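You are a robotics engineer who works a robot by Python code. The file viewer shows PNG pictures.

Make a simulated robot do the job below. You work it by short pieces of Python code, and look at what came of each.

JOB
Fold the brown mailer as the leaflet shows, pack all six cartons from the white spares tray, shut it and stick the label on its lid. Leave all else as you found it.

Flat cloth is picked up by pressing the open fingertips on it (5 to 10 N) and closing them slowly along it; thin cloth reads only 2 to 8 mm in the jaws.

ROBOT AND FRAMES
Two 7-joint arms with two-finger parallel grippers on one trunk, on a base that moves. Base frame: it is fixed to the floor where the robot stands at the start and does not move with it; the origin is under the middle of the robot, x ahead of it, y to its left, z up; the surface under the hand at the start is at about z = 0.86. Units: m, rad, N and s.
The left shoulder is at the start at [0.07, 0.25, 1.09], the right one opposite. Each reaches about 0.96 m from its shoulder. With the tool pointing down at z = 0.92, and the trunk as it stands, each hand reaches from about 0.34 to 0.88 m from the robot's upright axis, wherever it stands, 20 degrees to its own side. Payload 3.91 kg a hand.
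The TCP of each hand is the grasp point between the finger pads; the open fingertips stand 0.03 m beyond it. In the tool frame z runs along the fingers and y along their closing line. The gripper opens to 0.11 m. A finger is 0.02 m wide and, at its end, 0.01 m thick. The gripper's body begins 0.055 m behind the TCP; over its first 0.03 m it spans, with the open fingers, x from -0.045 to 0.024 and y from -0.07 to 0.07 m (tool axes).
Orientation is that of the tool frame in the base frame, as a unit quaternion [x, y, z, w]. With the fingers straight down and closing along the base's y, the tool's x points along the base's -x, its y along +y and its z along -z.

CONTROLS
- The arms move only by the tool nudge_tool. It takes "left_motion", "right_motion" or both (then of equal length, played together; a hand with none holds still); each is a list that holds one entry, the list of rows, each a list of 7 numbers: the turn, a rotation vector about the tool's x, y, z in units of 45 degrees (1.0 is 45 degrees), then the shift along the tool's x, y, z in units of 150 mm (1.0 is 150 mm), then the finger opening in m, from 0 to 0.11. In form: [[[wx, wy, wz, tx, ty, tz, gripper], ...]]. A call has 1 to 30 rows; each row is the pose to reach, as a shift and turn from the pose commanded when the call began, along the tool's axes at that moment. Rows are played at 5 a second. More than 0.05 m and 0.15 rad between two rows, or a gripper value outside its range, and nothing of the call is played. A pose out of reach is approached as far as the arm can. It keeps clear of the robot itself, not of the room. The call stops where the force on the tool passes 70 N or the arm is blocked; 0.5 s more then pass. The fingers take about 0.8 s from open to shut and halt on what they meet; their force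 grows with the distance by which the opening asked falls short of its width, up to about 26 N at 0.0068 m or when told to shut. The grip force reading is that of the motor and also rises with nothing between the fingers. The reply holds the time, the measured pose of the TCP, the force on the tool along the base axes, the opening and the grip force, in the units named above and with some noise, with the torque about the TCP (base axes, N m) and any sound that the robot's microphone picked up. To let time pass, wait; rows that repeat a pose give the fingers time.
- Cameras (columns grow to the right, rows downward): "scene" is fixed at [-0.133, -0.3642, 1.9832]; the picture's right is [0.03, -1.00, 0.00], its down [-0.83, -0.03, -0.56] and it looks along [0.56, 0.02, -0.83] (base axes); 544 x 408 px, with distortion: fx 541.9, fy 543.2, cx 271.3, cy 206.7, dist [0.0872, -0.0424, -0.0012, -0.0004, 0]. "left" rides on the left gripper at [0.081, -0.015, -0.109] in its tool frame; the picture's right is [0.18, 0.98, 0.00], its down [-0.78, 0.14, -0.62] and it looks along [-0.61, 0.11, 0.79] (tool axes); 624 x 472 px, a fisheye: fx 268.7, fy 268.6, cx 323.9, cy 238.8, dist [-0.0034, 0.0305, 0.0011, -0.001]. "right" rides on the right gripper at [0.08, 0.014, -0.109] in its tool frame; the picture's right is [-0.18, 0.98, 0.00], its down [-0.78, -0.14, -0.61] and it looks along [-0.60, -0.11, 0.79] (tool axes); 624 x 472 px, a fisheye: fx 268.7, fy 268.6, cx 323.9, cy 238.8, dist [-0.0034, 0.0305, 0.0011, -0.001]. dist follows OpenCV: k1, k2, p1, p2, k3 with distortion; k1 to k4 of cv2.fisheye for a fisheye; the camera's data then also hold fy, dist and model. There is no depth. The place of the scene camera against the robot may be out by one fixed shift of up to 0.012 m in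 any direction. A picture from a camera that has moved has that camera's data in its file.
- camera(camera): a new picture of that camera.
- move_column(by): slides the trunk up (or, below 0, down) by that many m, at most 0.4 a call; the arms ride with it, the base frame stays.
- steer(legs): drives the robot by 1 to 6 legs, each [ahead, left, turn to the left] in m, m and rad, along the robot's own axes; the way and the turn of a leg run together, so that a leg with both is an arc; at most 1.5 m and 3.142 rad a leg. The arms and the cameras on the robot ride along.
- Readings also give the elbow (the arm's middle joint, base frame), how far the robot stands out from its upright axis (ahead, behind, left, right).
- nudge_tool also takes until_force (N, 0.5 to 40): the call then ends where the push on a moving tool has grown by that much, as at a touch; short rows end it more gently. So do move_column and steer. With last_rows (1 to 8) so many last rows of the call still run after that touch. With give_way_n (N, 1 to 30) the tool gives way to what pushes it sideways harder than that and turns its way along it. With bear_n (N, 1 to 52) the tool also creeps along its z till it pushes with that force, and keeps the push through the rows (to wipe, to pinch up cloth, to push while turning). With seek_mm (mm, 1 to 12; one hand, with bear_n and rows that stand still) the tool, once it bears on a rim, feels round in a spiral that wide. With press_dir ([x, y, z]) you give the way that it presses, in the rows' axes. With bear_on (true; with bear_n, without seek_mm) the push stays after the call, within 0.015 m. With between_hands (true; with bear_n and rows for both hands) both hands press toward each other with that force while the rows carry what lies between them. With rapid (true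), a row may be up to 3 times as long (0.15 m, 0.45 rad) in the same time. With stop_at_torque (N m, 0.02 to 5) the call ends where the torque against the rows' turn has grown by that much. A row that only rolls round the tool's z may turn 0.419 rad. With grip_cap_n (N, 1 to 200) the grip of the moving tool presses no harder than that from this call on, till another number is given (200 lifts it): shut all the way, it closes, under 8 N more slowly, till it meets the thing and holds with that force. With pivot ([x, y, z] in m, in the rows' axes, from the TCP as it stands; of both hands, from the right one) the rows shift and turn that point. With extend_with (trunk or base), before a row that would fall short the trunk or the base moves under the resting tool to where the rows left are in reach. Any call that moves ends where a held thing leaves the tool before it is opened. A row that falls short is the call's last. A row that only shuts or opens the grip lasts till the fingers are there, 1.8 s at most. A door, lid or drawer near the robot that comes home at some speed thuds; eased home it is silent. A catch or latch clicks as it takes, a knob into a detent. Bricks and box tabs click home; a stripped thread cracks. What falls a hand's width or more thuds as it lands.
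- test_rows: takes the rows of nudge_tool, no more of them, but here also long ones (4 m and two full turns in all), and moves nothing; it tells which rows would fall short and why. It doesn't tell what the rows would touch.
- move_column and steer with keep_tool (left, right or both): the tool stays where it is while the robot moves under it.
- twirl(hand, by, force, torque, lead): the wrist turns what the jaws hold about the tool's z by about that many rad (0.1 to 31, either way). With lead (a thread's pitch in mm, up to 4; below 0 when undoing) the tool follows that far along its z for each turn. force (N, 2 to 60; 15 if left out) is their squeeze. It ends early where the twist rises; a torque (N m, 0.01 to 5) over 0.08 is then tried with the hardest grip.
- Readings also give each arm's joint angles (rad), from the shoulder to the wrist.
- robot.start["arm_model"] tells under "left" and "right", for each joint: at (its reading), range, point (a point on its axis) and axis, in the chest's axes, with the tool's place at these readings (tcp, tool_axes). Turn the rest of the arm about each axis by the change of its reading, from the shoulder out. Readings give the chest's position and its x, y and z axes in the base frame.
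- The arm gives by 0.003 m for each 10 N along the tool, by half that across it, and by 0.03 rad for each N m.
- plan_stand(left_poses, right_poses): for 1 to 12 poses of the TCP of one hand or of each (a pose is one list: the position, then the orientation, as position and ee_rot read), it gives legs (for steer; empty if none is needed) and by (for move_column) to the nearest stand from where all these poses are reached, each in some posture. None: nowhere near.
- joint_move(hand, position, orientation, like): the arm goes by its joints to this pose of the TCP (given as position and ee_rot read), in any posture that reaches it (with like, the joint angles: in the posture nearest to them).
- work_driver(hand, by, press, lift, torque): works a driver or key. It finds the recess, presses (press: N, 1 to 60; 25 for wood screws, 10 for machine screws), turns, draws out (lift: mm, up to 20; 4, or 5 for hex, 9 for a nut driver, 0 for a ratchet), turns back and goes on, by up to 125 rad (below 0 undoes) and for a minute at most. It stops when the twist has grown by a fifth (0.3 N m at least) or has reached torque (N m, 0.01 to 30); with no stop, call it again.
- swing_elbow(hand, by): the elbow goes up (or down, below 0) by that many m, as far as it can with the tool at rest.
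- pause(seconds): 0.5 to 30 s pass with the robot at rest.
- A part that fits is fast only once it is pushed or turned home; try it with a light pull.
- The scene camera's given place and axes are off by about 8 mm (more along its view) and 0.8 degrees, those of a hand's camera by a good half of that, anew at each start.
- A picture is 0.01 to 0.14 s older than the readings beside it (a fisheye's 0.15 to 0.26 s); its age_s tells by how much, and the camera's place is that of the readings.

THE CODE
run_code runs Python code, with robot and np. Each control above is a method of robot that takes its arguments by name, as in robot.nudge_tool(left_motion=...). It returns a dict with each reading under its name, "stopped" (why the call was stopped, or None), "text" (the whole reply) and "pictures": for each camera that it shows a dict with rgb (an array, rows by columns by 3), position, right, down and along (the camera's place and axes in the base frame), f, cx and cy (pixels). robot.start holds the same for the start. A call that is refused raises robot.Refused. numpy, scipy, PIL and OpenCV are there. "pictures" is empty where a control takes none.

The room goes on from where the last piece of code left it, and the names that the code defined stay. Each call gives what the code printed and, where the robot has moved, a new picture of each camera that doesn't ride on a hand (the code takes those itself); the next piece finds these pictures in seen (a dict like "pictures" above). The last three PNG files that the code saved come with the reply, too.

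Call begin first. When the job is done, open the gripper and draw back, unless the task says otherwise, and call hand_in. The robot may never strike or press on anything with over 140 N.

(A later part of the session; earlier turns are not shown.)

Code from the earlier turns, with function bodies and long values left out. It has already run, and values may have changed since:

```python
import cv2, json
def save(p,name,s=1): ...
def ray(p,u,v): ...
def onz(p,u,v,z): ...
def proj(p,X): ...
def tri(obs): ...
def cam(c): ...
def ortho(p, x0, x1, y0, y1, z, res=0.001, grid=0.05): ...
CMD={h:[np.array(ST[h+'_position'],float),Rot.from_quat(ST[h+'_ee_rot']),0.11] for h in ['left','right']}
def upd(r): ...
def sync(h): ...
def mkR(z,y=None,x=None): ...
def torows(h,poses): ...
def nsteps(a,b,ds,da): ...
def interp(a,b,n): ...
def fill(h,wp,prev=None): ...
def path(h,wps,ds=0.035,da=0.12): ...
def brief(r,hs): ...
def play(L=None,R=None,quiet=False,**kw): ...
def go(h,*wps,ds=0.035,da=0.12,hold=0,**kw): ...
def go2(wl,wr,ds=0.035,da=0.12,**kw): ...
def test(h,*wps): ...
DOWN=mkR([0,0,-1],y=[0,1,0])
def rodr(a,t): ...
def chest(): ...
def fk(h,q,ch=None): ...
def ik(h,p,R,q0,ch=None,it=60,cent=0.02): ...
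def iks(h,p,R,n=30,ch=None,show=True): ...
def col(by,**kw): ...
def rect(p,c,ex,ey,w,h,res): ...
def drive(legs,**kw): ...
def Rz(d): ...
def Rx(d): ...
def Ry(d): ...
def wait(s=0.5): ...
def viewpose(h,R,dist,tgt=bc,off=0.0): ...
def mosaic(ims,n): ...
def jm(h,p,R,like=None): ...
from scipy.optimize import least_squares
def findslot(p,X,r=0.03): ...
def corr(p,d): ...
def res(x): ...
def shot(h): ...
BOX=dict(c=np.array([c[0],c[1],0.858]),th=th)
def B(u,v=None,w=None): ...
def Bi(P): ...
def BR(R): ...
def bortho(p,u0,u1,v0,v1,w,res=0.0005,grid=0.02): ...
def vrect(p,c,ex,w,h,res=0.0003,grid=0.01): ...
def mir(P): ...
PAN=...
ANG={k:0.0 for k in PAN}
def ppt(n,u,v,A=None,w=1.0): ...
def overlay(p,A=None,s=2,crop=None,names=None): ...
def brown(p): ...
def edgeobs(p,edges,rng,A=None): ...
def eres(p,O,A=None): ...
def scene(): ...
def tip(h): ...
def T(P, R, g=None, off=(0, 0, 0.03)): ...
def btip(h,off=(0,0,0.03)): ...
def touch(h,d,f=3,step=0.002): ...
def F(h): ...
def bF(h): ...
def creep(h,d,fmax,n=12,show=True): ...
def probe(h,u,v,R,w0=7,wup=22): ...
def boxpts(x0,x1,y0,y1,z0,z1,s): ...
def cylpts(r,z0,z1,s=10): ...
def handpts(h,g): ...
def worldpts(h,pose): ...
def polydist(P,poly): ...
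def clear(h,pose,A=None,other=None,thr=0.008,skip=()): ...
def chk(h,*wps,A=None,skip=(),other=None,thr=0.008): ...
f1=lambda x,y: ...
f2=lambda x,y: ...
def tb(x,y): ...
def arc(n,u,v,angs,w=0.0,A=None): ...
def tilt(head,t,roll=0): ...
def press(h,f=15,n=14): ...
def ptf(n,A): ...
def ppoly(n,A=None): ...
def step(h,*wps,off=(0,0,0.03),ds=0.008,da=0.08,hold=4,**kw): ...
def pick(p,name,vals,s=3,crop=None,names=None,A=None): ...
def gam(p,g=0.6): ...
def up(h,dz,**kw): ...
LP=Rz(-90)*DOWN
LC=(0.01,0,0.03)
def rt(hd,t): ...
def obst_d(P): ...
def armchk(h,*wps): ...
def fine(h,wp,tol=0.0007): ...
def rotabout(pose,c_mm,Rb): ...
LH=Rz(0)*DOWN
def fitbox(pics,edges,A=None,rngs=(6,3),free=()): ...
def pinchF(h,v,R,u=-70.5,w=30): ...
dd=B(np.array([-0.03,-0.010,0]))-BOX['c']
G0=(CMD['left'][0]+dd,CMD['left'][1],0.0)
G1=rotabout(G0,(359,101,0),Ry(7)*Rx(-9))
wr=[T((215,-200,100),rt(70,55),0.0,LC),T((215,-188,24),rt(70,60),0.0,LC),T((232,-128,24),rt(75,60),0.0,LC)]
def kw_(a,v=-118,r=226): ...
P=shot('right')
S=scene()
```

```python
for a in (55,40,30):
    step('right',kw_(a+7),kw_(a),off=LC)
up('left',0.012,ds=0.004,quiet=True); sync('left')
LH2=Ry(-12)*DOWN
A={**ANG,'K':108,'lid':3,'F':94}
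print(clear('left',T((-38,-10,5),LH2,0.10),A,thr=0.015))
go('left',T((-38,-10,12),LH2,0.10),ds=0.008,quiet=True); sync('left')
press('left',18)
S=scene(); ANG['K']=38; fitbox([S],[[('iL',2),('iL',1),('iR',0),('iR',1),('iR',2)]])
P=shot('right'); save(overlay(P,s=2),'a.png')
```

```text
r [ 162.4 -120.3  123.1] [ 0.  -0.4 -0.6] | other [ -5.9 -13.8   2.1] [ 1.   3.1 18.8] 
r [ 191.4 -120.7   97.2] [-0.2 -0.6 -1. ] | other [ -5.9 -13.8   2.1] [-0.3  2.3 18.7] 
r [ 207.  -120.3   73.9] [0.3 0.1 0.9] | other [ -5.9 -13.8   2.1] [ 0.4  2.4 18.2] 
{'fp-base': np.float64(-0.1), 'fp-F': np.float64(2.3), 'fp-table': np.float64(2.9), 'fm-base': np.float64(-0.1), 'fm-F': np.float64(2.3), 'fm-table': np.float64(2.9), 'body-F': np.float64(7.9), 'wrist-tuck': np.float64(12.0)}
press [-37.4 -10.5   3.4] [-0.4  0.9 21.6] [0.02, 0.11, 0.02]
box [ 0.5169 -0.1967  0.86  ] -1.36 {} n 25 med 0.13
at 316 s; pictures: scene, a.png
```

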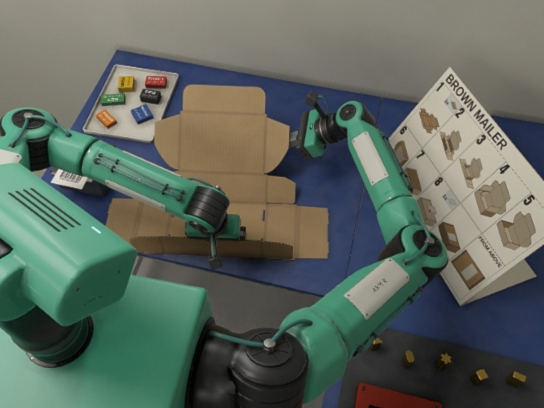

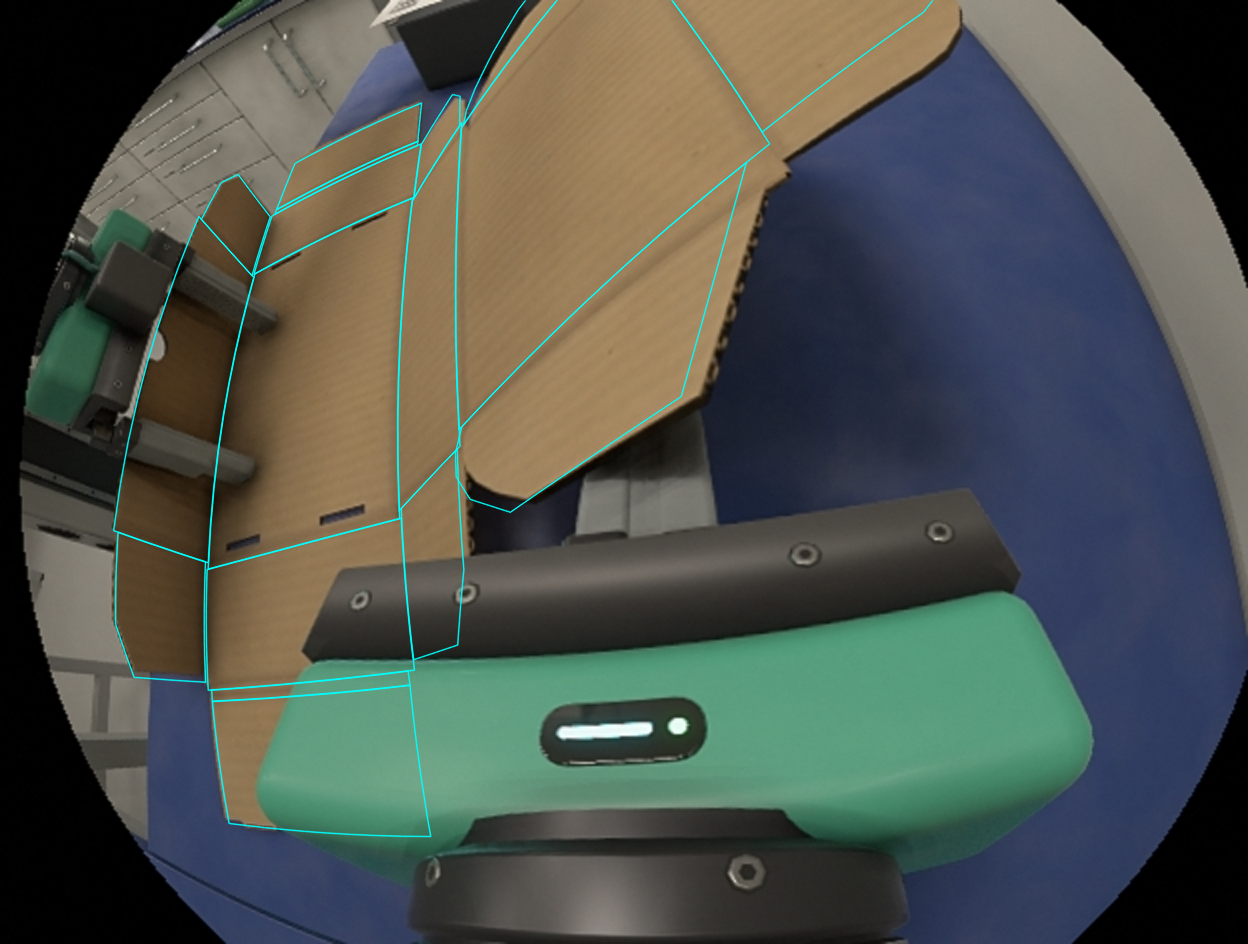

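```python
TIPC=np.array([(x,y,0.03) for x in (-0.0095,0.0095) for y in (-0.0095,0.0095)])
def onpanel(n,u,v,A,R,g=0.0,side=-1,extra=0.0):
    # tip centre over flat point (u,v) of panel n, the leading tip corner on its outer (side=-1) or inner (+1) face
    Rm,t=ptf(n,A); nn=Rm[:,2]*(-side); P=Rm@np.array([u/1000,v/1000,0.0015+side*0.0015])+t
    lead=(R.apply(TIPC-[0,0,0.03])@nn).max()
    return T((P-nn*(lead-extra/1000))*1000,R,g)
def kp(a,r=210,v=-116):
    return onpanel('K',r,v,{**ANG,'K':a},rt(min(94,78+max(a-10,0)*0.3),60-min(max(a-10,0),60)*0.1))
chk('right',*[kp(a) for a in range(35,106,5)],skip=('-d','-lid','-eK','-K'))
for a in (45,65,80,92,103):
    step('right',kp(a-8),kp(a))
P=shot('right'); ANG['K']=102; ANG['lid']=3; ANG['dR']=25; save(overlay(P,s=2),'a.png')
S=scene(); save(overlay(S,s=4,crop=(60,50,360,290)),'b.png')
```

```text
chk right {}
r [ 180.3 -119.3   88. ] [ 0.2 -1.1 -1.8] | other [-37.  -10.3   3.4] [-0.5  0.5 21.4] 
r [ 144.1 -118.7  117.5] [ 0.7 -1.9 -1.3] | other [-37.  -10.3   3.4] [-2.   1.8 21.1] 
r [ 111.  -118.2  132. ] [ 1.1 -2.6 -1.8] | other [-37.  -10.3   3.4] [-2.2  0.6 22. ] 
r [  79.8 -119.   135.8] [ 1.7 -0.3 -1.3] | other [-37.  -10.3   3.4] [-1.7  0.3 21.9] 
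r [  55.3 -119.8  134. ] [ 0.6  1.6 -0.8] | other [-37.  -10.3   3.4] [-1.6  0.1 20.9]
at 327 s; pictures: scene, a.png, b.png
```

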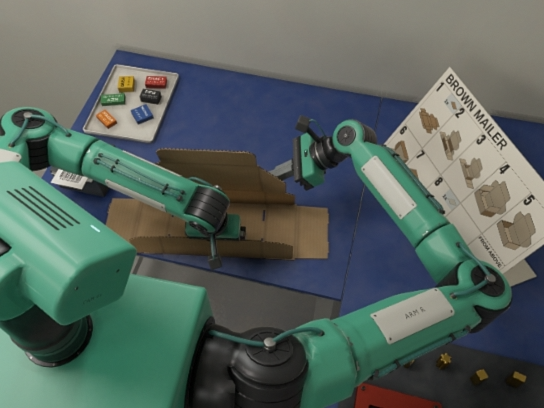

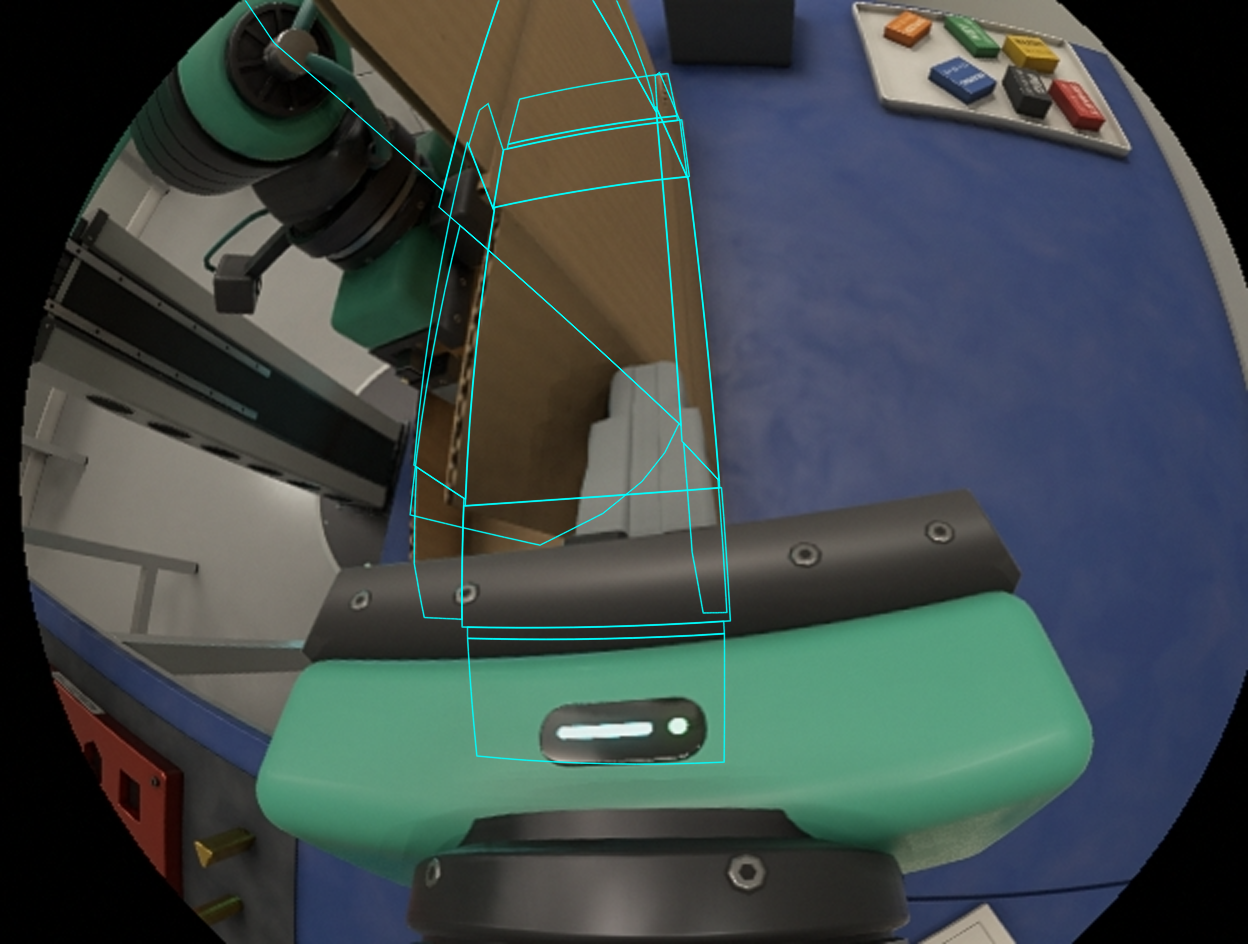

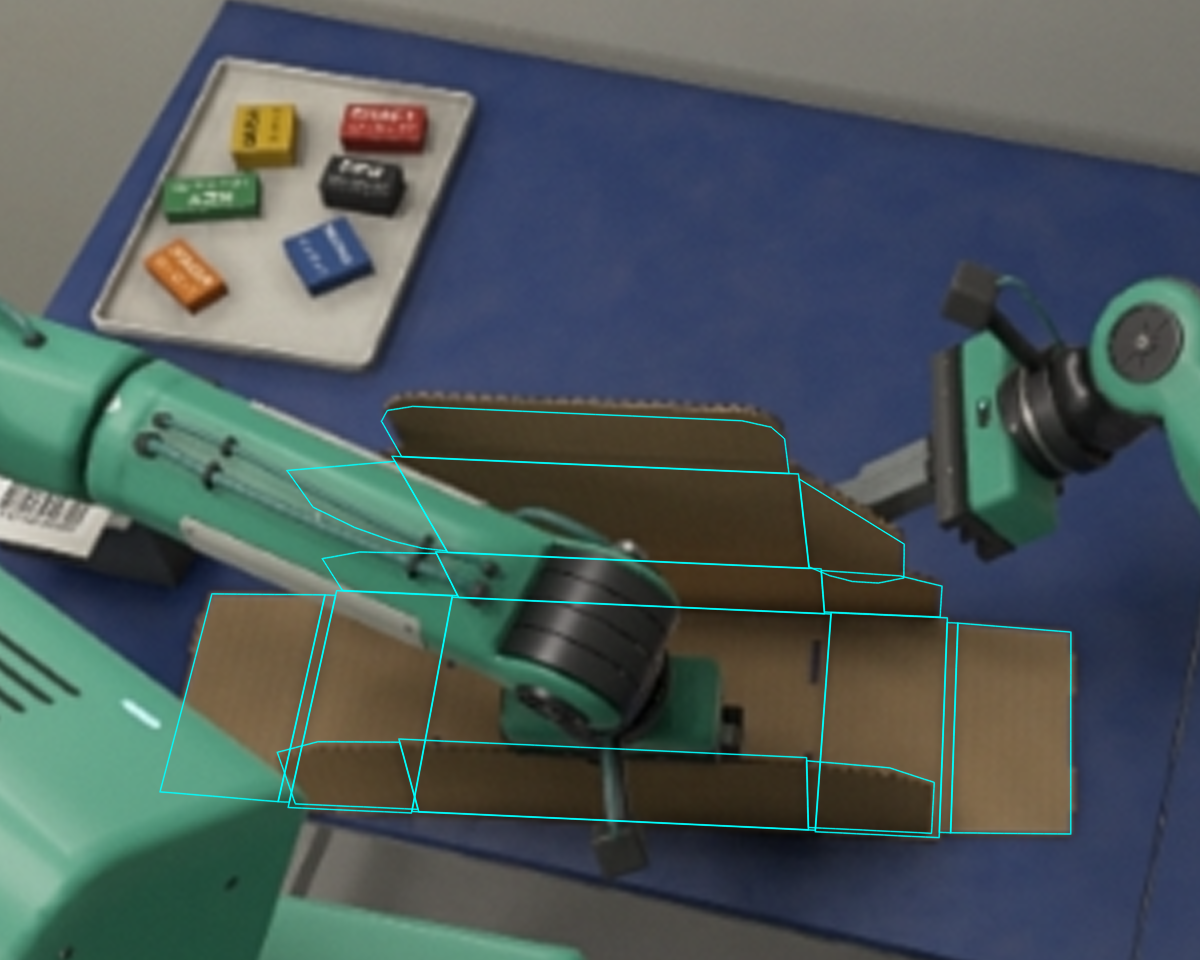

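```python
for a in (85,70,55):
    step('right',kp(a+8),kp(a))
up('left',0.012,ds=0.004,quiet=True); sync('left')
ANG['K']=62; ANG['lid']=0;ANG['F']=94
wl=[T((-30,-10,100),LH2,0.10),T((-20,120,110),Rz(-45)*DOWN),T((-5,243,110),LP),T((-5,243,25),LP)]
chk('left',*wl); armchk('left',*wl); test('left',*wl)
for a in (100,120,135): print(clear('left',T((-5,243,4),LP,0.1),{**ANG,'K':a,'lid':8},thr=0.02,skip=('table','-iL','-oL','-sL')))
```

```text
r [  97.3 -117.5  135.2] [-0.5 -0.6 -0.4] | other [-37.  -10.3   3.4] [-1.5  0.6 21.2] 
r [ 133.4 -117.4  123.7] [ 0.7  0.4 -0.6] | other [-37.  -10.3   3.4] [-0.9  0.8 21.2] 
r [ 162.4 -117.5  102.7] [ 0.3 -0.2 -0.5] | other [-37.  -10.3   3.4] [-1.1  0.1 20.6] 
chk left {}
arm left {} [ 1.36  0.89 -1.69  2.15  1.29 -1.41 -0.13]
every row is in reach
{'body-disp': np.float64(9.9)}
{'body-disp': np.float64(9.9)}
{'body-disp': np.float64(9.9)}
at 334 s; pictures: scene
```

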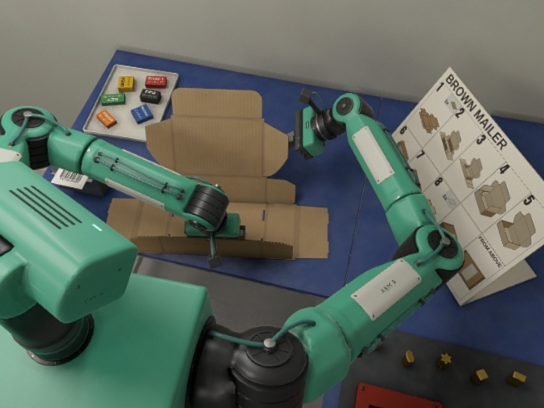

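```python
wl=[T((-30,-10,100),LH2,0.10),T((-20,120,110),Rz(-45)*DOWN),T((-5,238,110),LP),T((-5,238,25),LP)]
go('left',*wl,quiet=True); sync('left'); go('left',T((-5,238,7),LP),ds=0.004,quiet=True)
press('left',20)
S=scene(); PL=shot('left')
fitbox([S],[[('tuck',3),('tuck',0),('tuck',6),('iR',0),('iR',1),('iR',2),('eKR',3),('eKR',1),('F',1),('dL',5)]],free=('K','lid','F'))
save(overlay(PL,s=2),'a.png'); save(overlay(S,s=4,crop=(60,50,360,290)),'b.png')
```

```text
press [ -5.5 238.2   2.4] [ 0.4  4.7 24.1] [0.13, 0.21, -0.03]
box [ 0.517  -0.1968  0.86  ] -1.34 {'K': np.float64(63.1), 'lid': np.float64(1.7), 'F': np.float64(92.9)} n 54 med 0.17
at 348 s; pictures: scene, a.png, b.png
```

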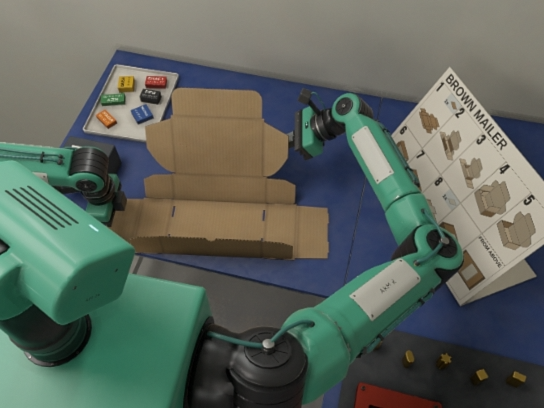

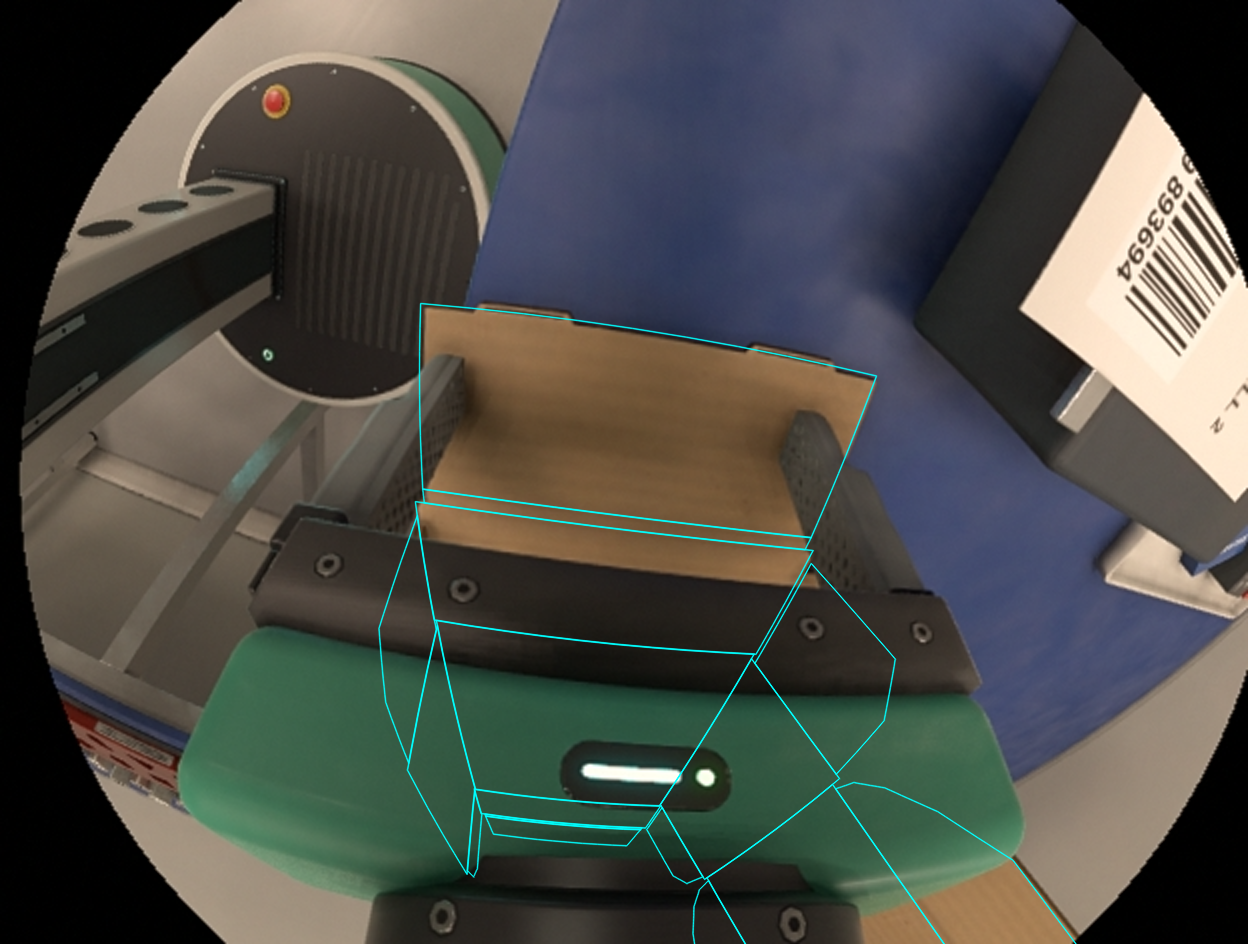

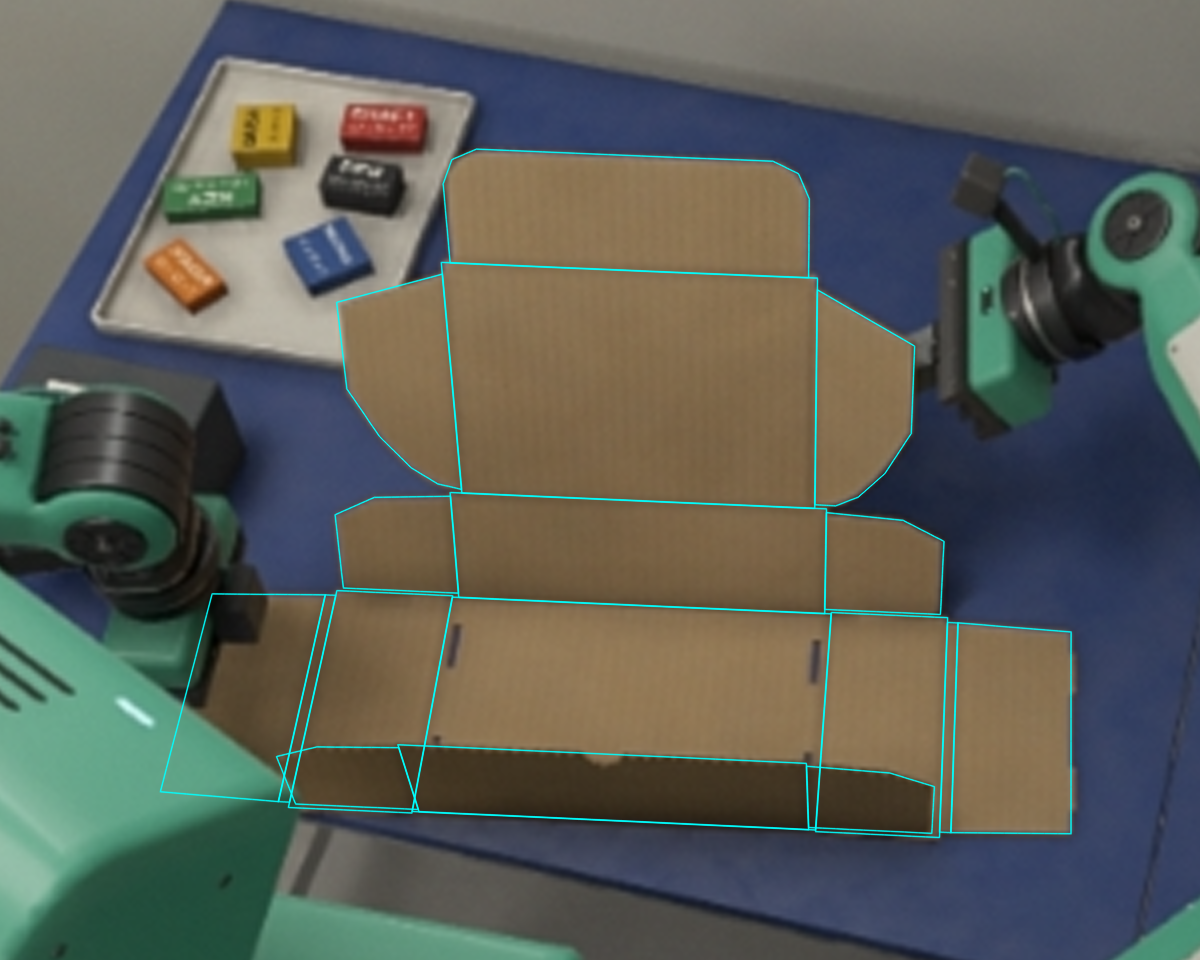

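```python
sync('right')
def kp2(a): return kp(a,r=188,v=-106)
W=[kp2(a) for a in range(56,137,5)]
chk('right',*W,skip=('-dR','-lid','-eK','-K')); armchk('right',*W)
for a in (90,115,135): print(clear('right',kp2(a),{**ANG,'K':a-2,'lid':6},thr=0.01))
step('right',kp2(55))
for a in (70,85,100,115,131):
    step('right',kp2(a-10),kp2(a-5),kp2(a))
S=scene(); ANG['K']=129; ANG['lid']=7; save(overlay(S,s=4,crop=(60,70,360,310)),'a.png')
step('right',*[kp2(a) for a in (120,110,100,90,80,70)])
S=scene(); ANG['K']=89; ANG['lid']=2
EK=[('tuck',3),('tuck',0),('tuck',6),('iR',0),('iR',1),('iR',2),('eKR',3),('eKR',1),('eKR',2),('eKL',3),('F',1),('dL',5)]
fitbox([S],[EK],free=('K','lid','F'))
save(overlay(S,s=4,crop=(60,70,360,310)),'b.png')
```

```text
chk right {}
arm right {} [ 0.76  0.88 -0.9   1.8   1.95 -1.23  1.97]
{'fm-lid': np.float64(0.3), 'fm-dR': np.float64(0.3), 'body-dR': np.float64(-0.3)}
{'fp-lid': np.float64(9.9), 'fp-dR': np.float64(9.8), 'fm-lid': np.float64(2.9), 'fm-dR': np.float64(2.2)}
{'fp-lid': np.float64(8.3), 'fp-dR': np.float64(8.1), 'fm-lid': np.float64(4.2), 'fm-dR': np.float64(2.5)}
r [ 152.7 -106.    87.5] [-0.4 -0.6  0.7] | other [ -5.5 238.4   2.4] [ 0.7  4.2 24.6] 
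r [ 125.5 -106.7  104.6] [-0.5 -0.5  0.7] | other [ -5.5 238.4   2.4] [ 1.   5.  23.3] 
r [  97.2 -108.2  114.2] [ 1.   0.1 -1.3] | other [ -5.6 238.3   2.4] [ 1.1  4.3 23.9] 
r [  66.6 -108.4  115.1] [ 0.8  0.1 -0.7] | other [ -5.7 238.2   2.4] [-1.7  5.3 24.2] 
r [  37.1 -107.7  111. ] [ 1.4 -0.4  0.4] | other [ -5.7 238.1   2.4] [-1.   4.3 24.1] 
r [  11.7 -107.7   96.4] [ 2.2 -2.3 -0.6] | other [ -4.6 238.5   1.9] [-2.2  5.1 23.8] 
r [ 126.5 -106.2  103.4] [-0.3 -0.  -0.1] | other [ -4.6 238.5   1.9] [-2.3  2.8 23.4] 
box [ 0.5124 -0.1973  0.86  ] -1.5 {'K': np.float64(86.9), 'lid': np.float64(4.1), 'F': np.float64(94.6)} n 50 med 0.14
at 364 s; pictures: scene, a.png, b.png
```

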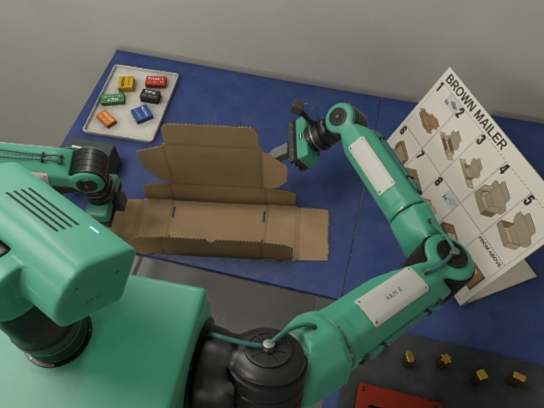

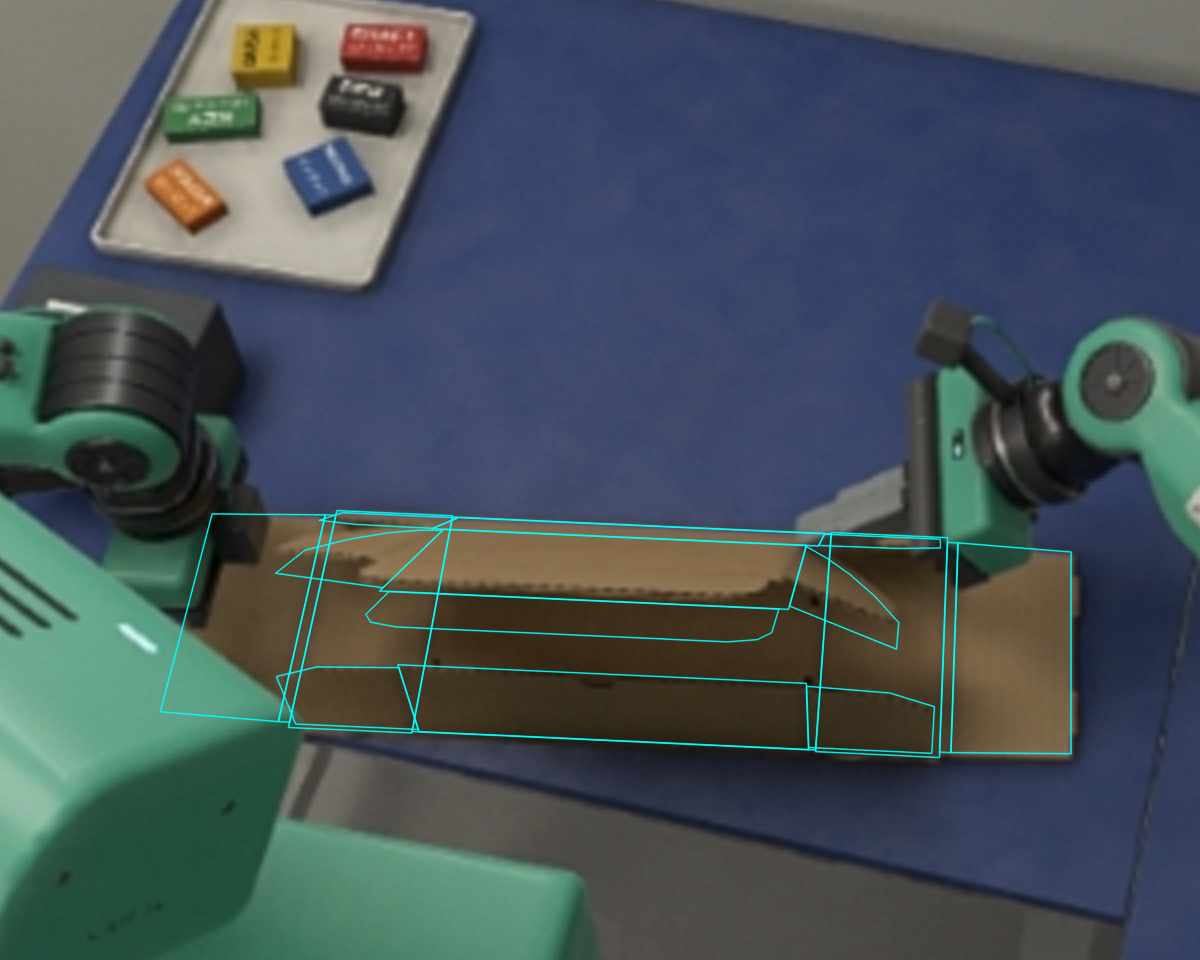

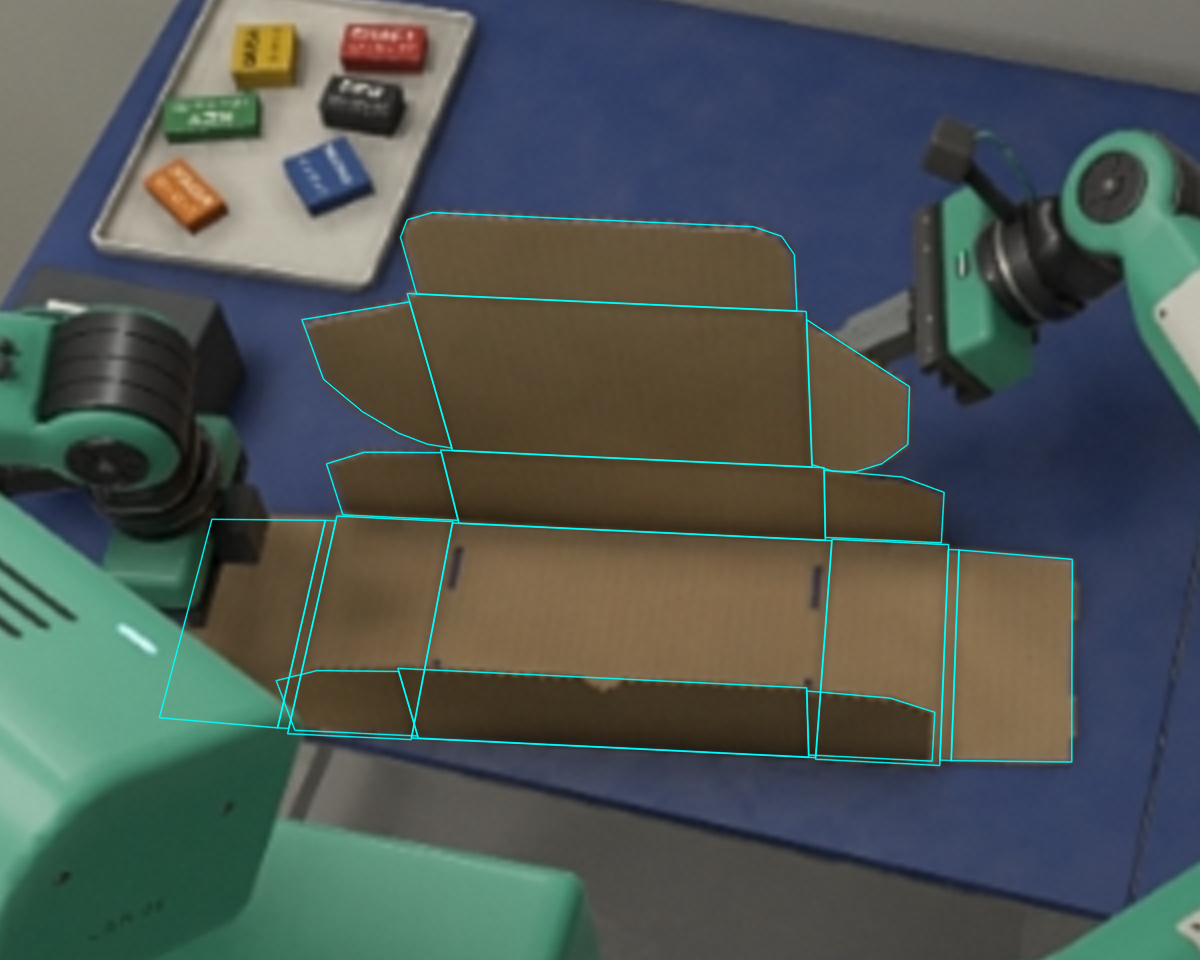

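```python
sync('right')
step('right',*[kp2(a) for a in range(80,131,10)],kp2(136),hold=6)
step('right',*[kp2(a) for a in (125,110,100,90,80,72)])
S=scene(); ANG['K']=91
EK=[('tuck',3),('tuck',0),('tuck',6),('iR',0),('iR',1),('iR',2),('oL',2),('eKR',3),('eKR',1),('eKR',2),('eKL',3),('F',1),('F',3),('dL',5)]
for sn,sg in (('L',1),('R',-1)):
    PAN['i'+sn]=PAN['i'+sn][:3]+([(-72,195*sg),(-69,263*sg),(69,263*sg),(72,195*sg)],)
fitbox([S],[EK],free=('K','lid','F'))
w=[T((130,-190,120),rt(90,50)),T((40,-230,130),rt(90,45)),T((0,-230,120),rt(90,45))]
chk('right',*w); go('right',*w)
P=shot('right'); save(overlay(P,s=2),'a.png');save(overlay(S,s=4,crop=(60,70,360,310)),'b.png')
```

```text
r [   1.6 -108.6   91. ] [ 2.1 -0.6 -0.3] | other [ -0.7 238.9   1.9] [-1.9  4.3 24.4] 
r [ 121.4 -106.9  105.3] [-0.3  0.5  0. ] | other [ -0.6 238.9   1.9] [-1.9  3.3 23.4] 
box [ 0.5141 -0.1988  0.86  ] -1.9 {'K': np.float64(91.0), 'lid': np.float64(4.1), 'F': np.float64(93.5)} n 26 med 0.08
chk right {}
R p=[ 0.5067 -0.4541  1.0037] err=[ 0.9 -4.2  2.5] ae=0.002 F=[-0.7, 0.6, -0.2] T=[0.05, -0.02, 0.03] w=0.0 g=20.7
right joints allow a turn about the tool's z of: [1.222, -4.887]
at 377 s; pictures: scene, a.png, b.png
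```

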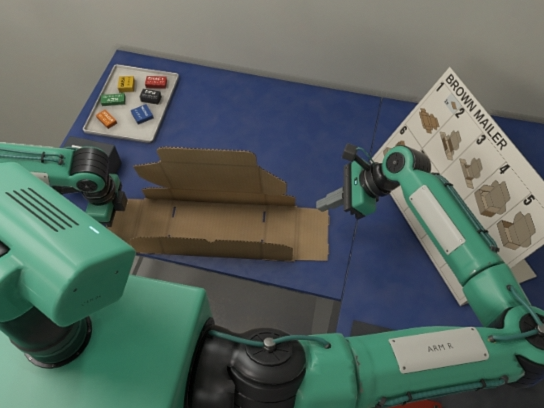

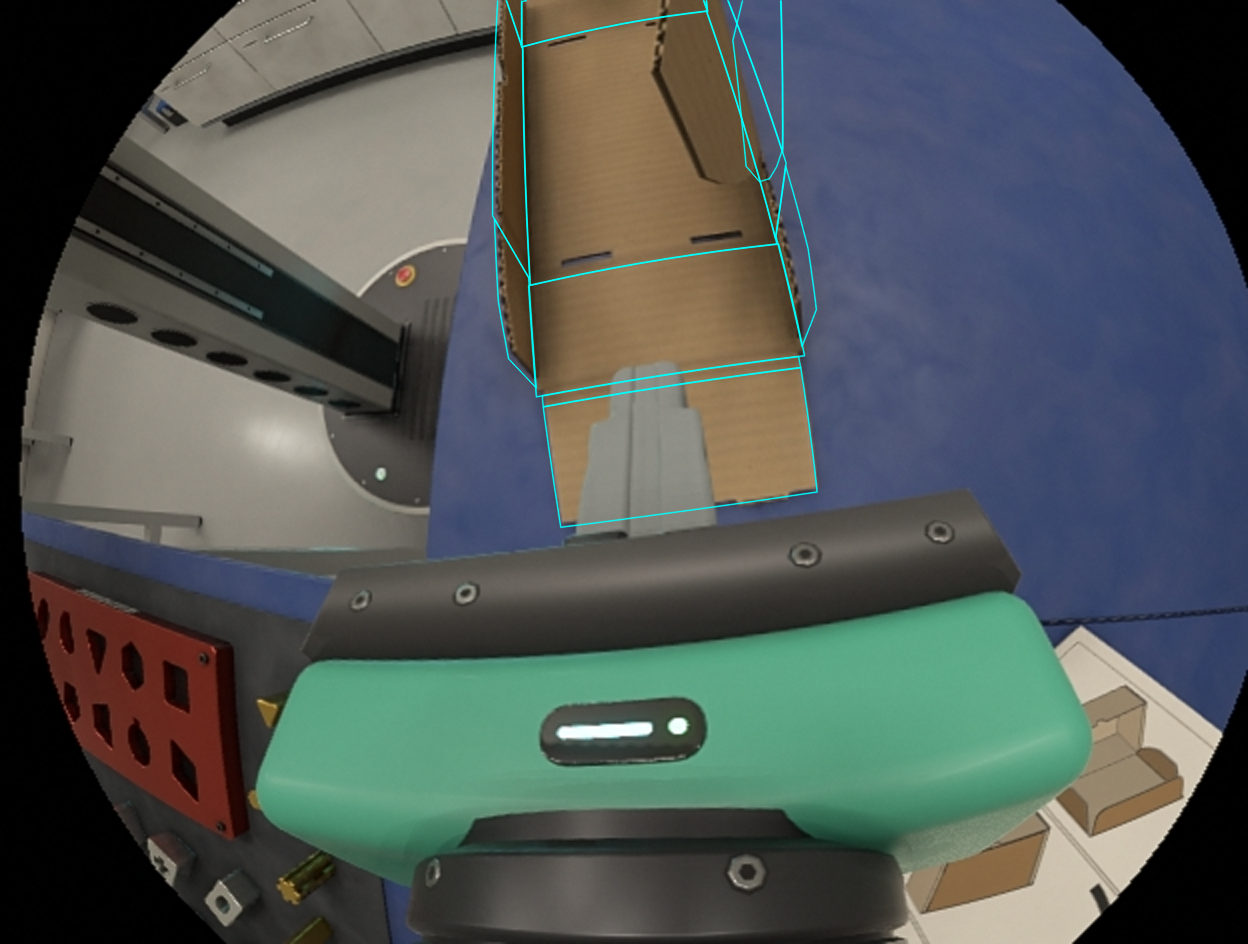

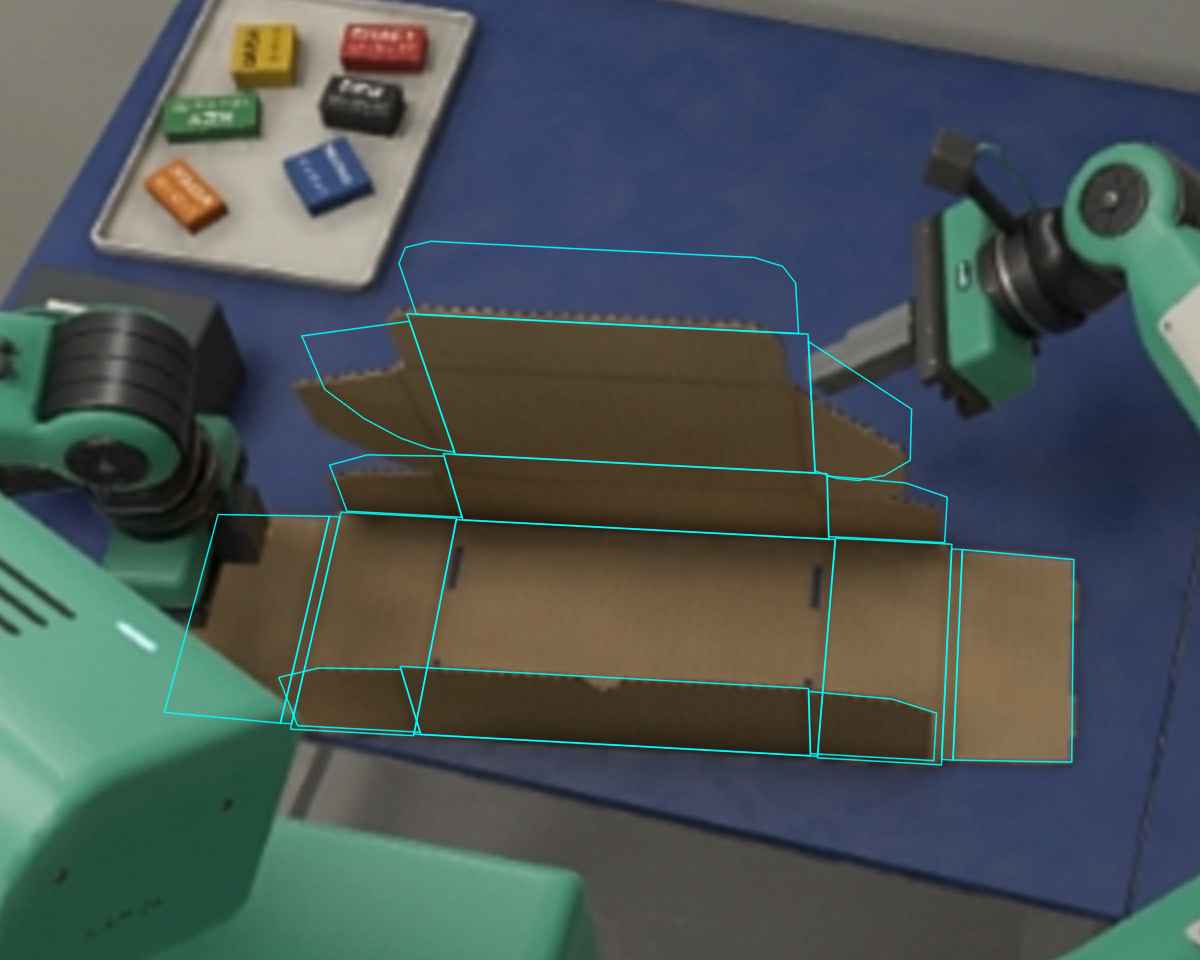

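```python
def fitpts(obs,free,A=None,box=False,prior=0.02):
    # obs: (pic,panel,u,v,px,py)
    A=A or ANG; a0=[A[k] for k in free]; c0=BOX['c'].copy(); t0=BOX['th']
    def f(x):
        for k,a,dx in zip(free,a0,x): A[k]=a+dx
        if box: BOX['c']=c0+[x[-3]/1000,x[-2]/1000,0]; BOX['th']=t0+np.radians(x[-1])
        return np.concatenate([proj(p,B(ppt(n,u,v,A,1.5)))[0]-[px,py] for p,n,u,v,px,py in obs]+[x*prior])
    s=least_squares(f,np.zeros(len(free)+3*box),loss='soft_l1'); r=f(s.x)
    print({k:round(float(A[k]),1) for k in free},BOX['c'],round(np.degrees(BOX['th']),2),np.round(r[:2*len(obs)],1))
BOX['c']=np.array([0.5128,-0.1975,0.86]);BOX['th']=np.radians(-1.55)
ANG.update(K=100,lid=5,dR=30,F=95)
S=scene()
fitbox([S,P],[EK,[('iR',0),('iR',2)]],free=('K','lid','F'))
fitpts([(P,'dR',266,-168,657/2,72/2),(P,'dR',212,-168,706/2,178/2)],['dR'])
save(overlay(P,s=3,crop=(200,0,450,280)),'a.png');save(overlay(S,s=4,crop=(60,70,360,310)),'b.png')
```

```text
box [ 0.5153 -0.1988  0.86  ] -2.09 {'K': np.float64(105.9), 'lid': np.float64(-5.5), 'F': np.float64(92.6)} n 42 med 0.16
{'dR': 15.8} [ 0.5153 -0.1988  0.86  ] -2.09 [ 0.6  0.1 -0.9  4. ]
at 377 s; pictures: a.png, b.png
```

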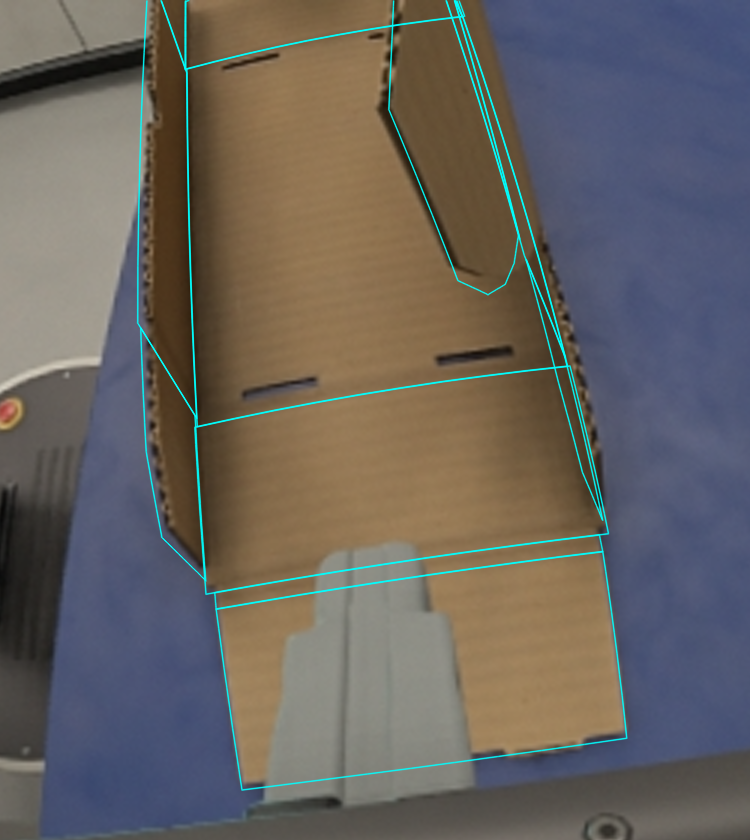

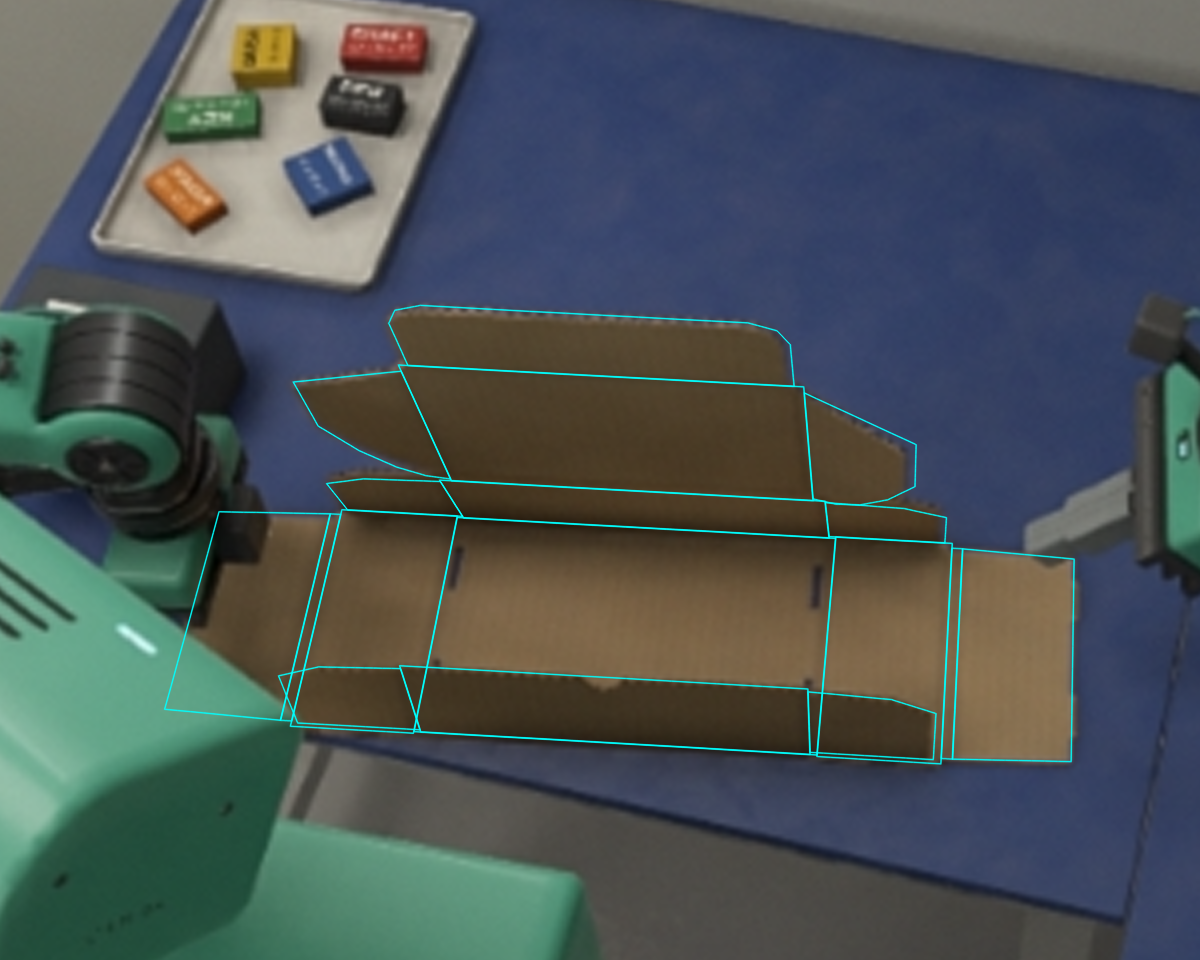

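```python
SLB={'BL':(39.3,109.8),'FL':(-39.3,109.8),'BR':(39.3,-109.8),'FR':(-39.3,-109.8)}
def slotobs(p,k,ru=0.028,rv=0.010):
    u,v=np.array(SLB[k])/1000; res=0.0005
    im=bortho(p,u-ru,u+ru,v-rv,v+rv,0.0025,res,0).astype(float)
    g=im[...,0]; bg=np.median(g); w=np.clip((bg-g)/bg-0.18,0,None)
    n,lab,st,_=cv2.connectedComponentsWithStats((w>0).astype(np.uint8))
    if n<2: return None
    i=1+np.argmax([w[lab==j].sum() for j in range(1,n)]); w=np.minimum(w,0.2)*(lab==i)
    I,J=np.indices(w.shape); L=st[i,3]*res
    return B(np.array([u+ru-(w*I).sum()/w.sum()*res,v+rv-(w*J).sum()/w.sum()*res,0])),L
def fitslots(lst,apply=True):
    for it in range(2):
        O=[(k,slotobs(p,k)) for p,ks in lst for k in ks]; O=[(k,o) for k,o in O if o and 0.024<o[1]<0.037]
        c0=BOX['c'].copy(); t0=BOX['th']
        def f(x):
            BOX['c']=c0+[x[0]/1000,x[1]/1000,0]; BOX['th']=t0+np.radians(x[2])
            return np.concatenate([(Bi(o[0])[:2]*1000-SLB[k]) for k,o in O]+[x*0.01])
        s=least_squares(f,np.zeros(3)); r=f(s.x)
    print('slots',[k for k,o in O],np.round(r[:-3],1),BOX['c'],round(np.degrees(BOX['th']),2))
def fitang(lst,free,rngs=(5,3),A=None):
    A=A or ANG
    for rng in rngs:
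        Os=[(p,edgeobs(p,e,rng*(1 if p['model']!='fisheye' else 1.5),A)) for p,e in lst]; a0=[A[k] for k in free]
        def f(x):
            for k,a,dx in zip(free,a0,x): A[k]=float(a+dx)
            return np.concatenate([eres(p,O,A) for p,O in Os if O]+[x*0.02])
        s=least_squares(f,np.zeros(len(free)),loss='soft_l1',f_scale=0.5); r=f(s.x)
    print({k:round(A[k],1) for k in free},'n',len(r),'med',np.median(np.abs(r)).round(2))
fitslots([(S,['BL','BR']),(P,['BR','FR'])])
fitslots([(S,['BL','BR'])])
ANG.update(K=100,lid=2,dR=28,F=95)
fitang([(S,[('eKL',3),('eKR',2),('tuck',3),('dL',5),('F',1),('dR',5),('dR',4)])],['K','lid','F','dR'])
save(overlay(P,s=3,crop=(200,0,450,280)),'a.png');save(overlay(S,s=4,crop=(60,70,360,310)),'b.png')
```

```text
slots ['BR', 'BR', 'FR'] [ 2.  -0.3  0.4  0.3 -2.3 -0. ] [ 0.5168 -0.1966  0.86  ] -2.53
slots ['BL', 'BR'] [ 0.   0.1  0.  -0.1] [ 0.5181 -0.1972  0.86  ] -2.04
{'K': 109.4, 'lid': -9.6, 'F': 90.3, 'dR': 19.7} n 19 med 0.1
at 377 s; pictures: a.png, b.png
```

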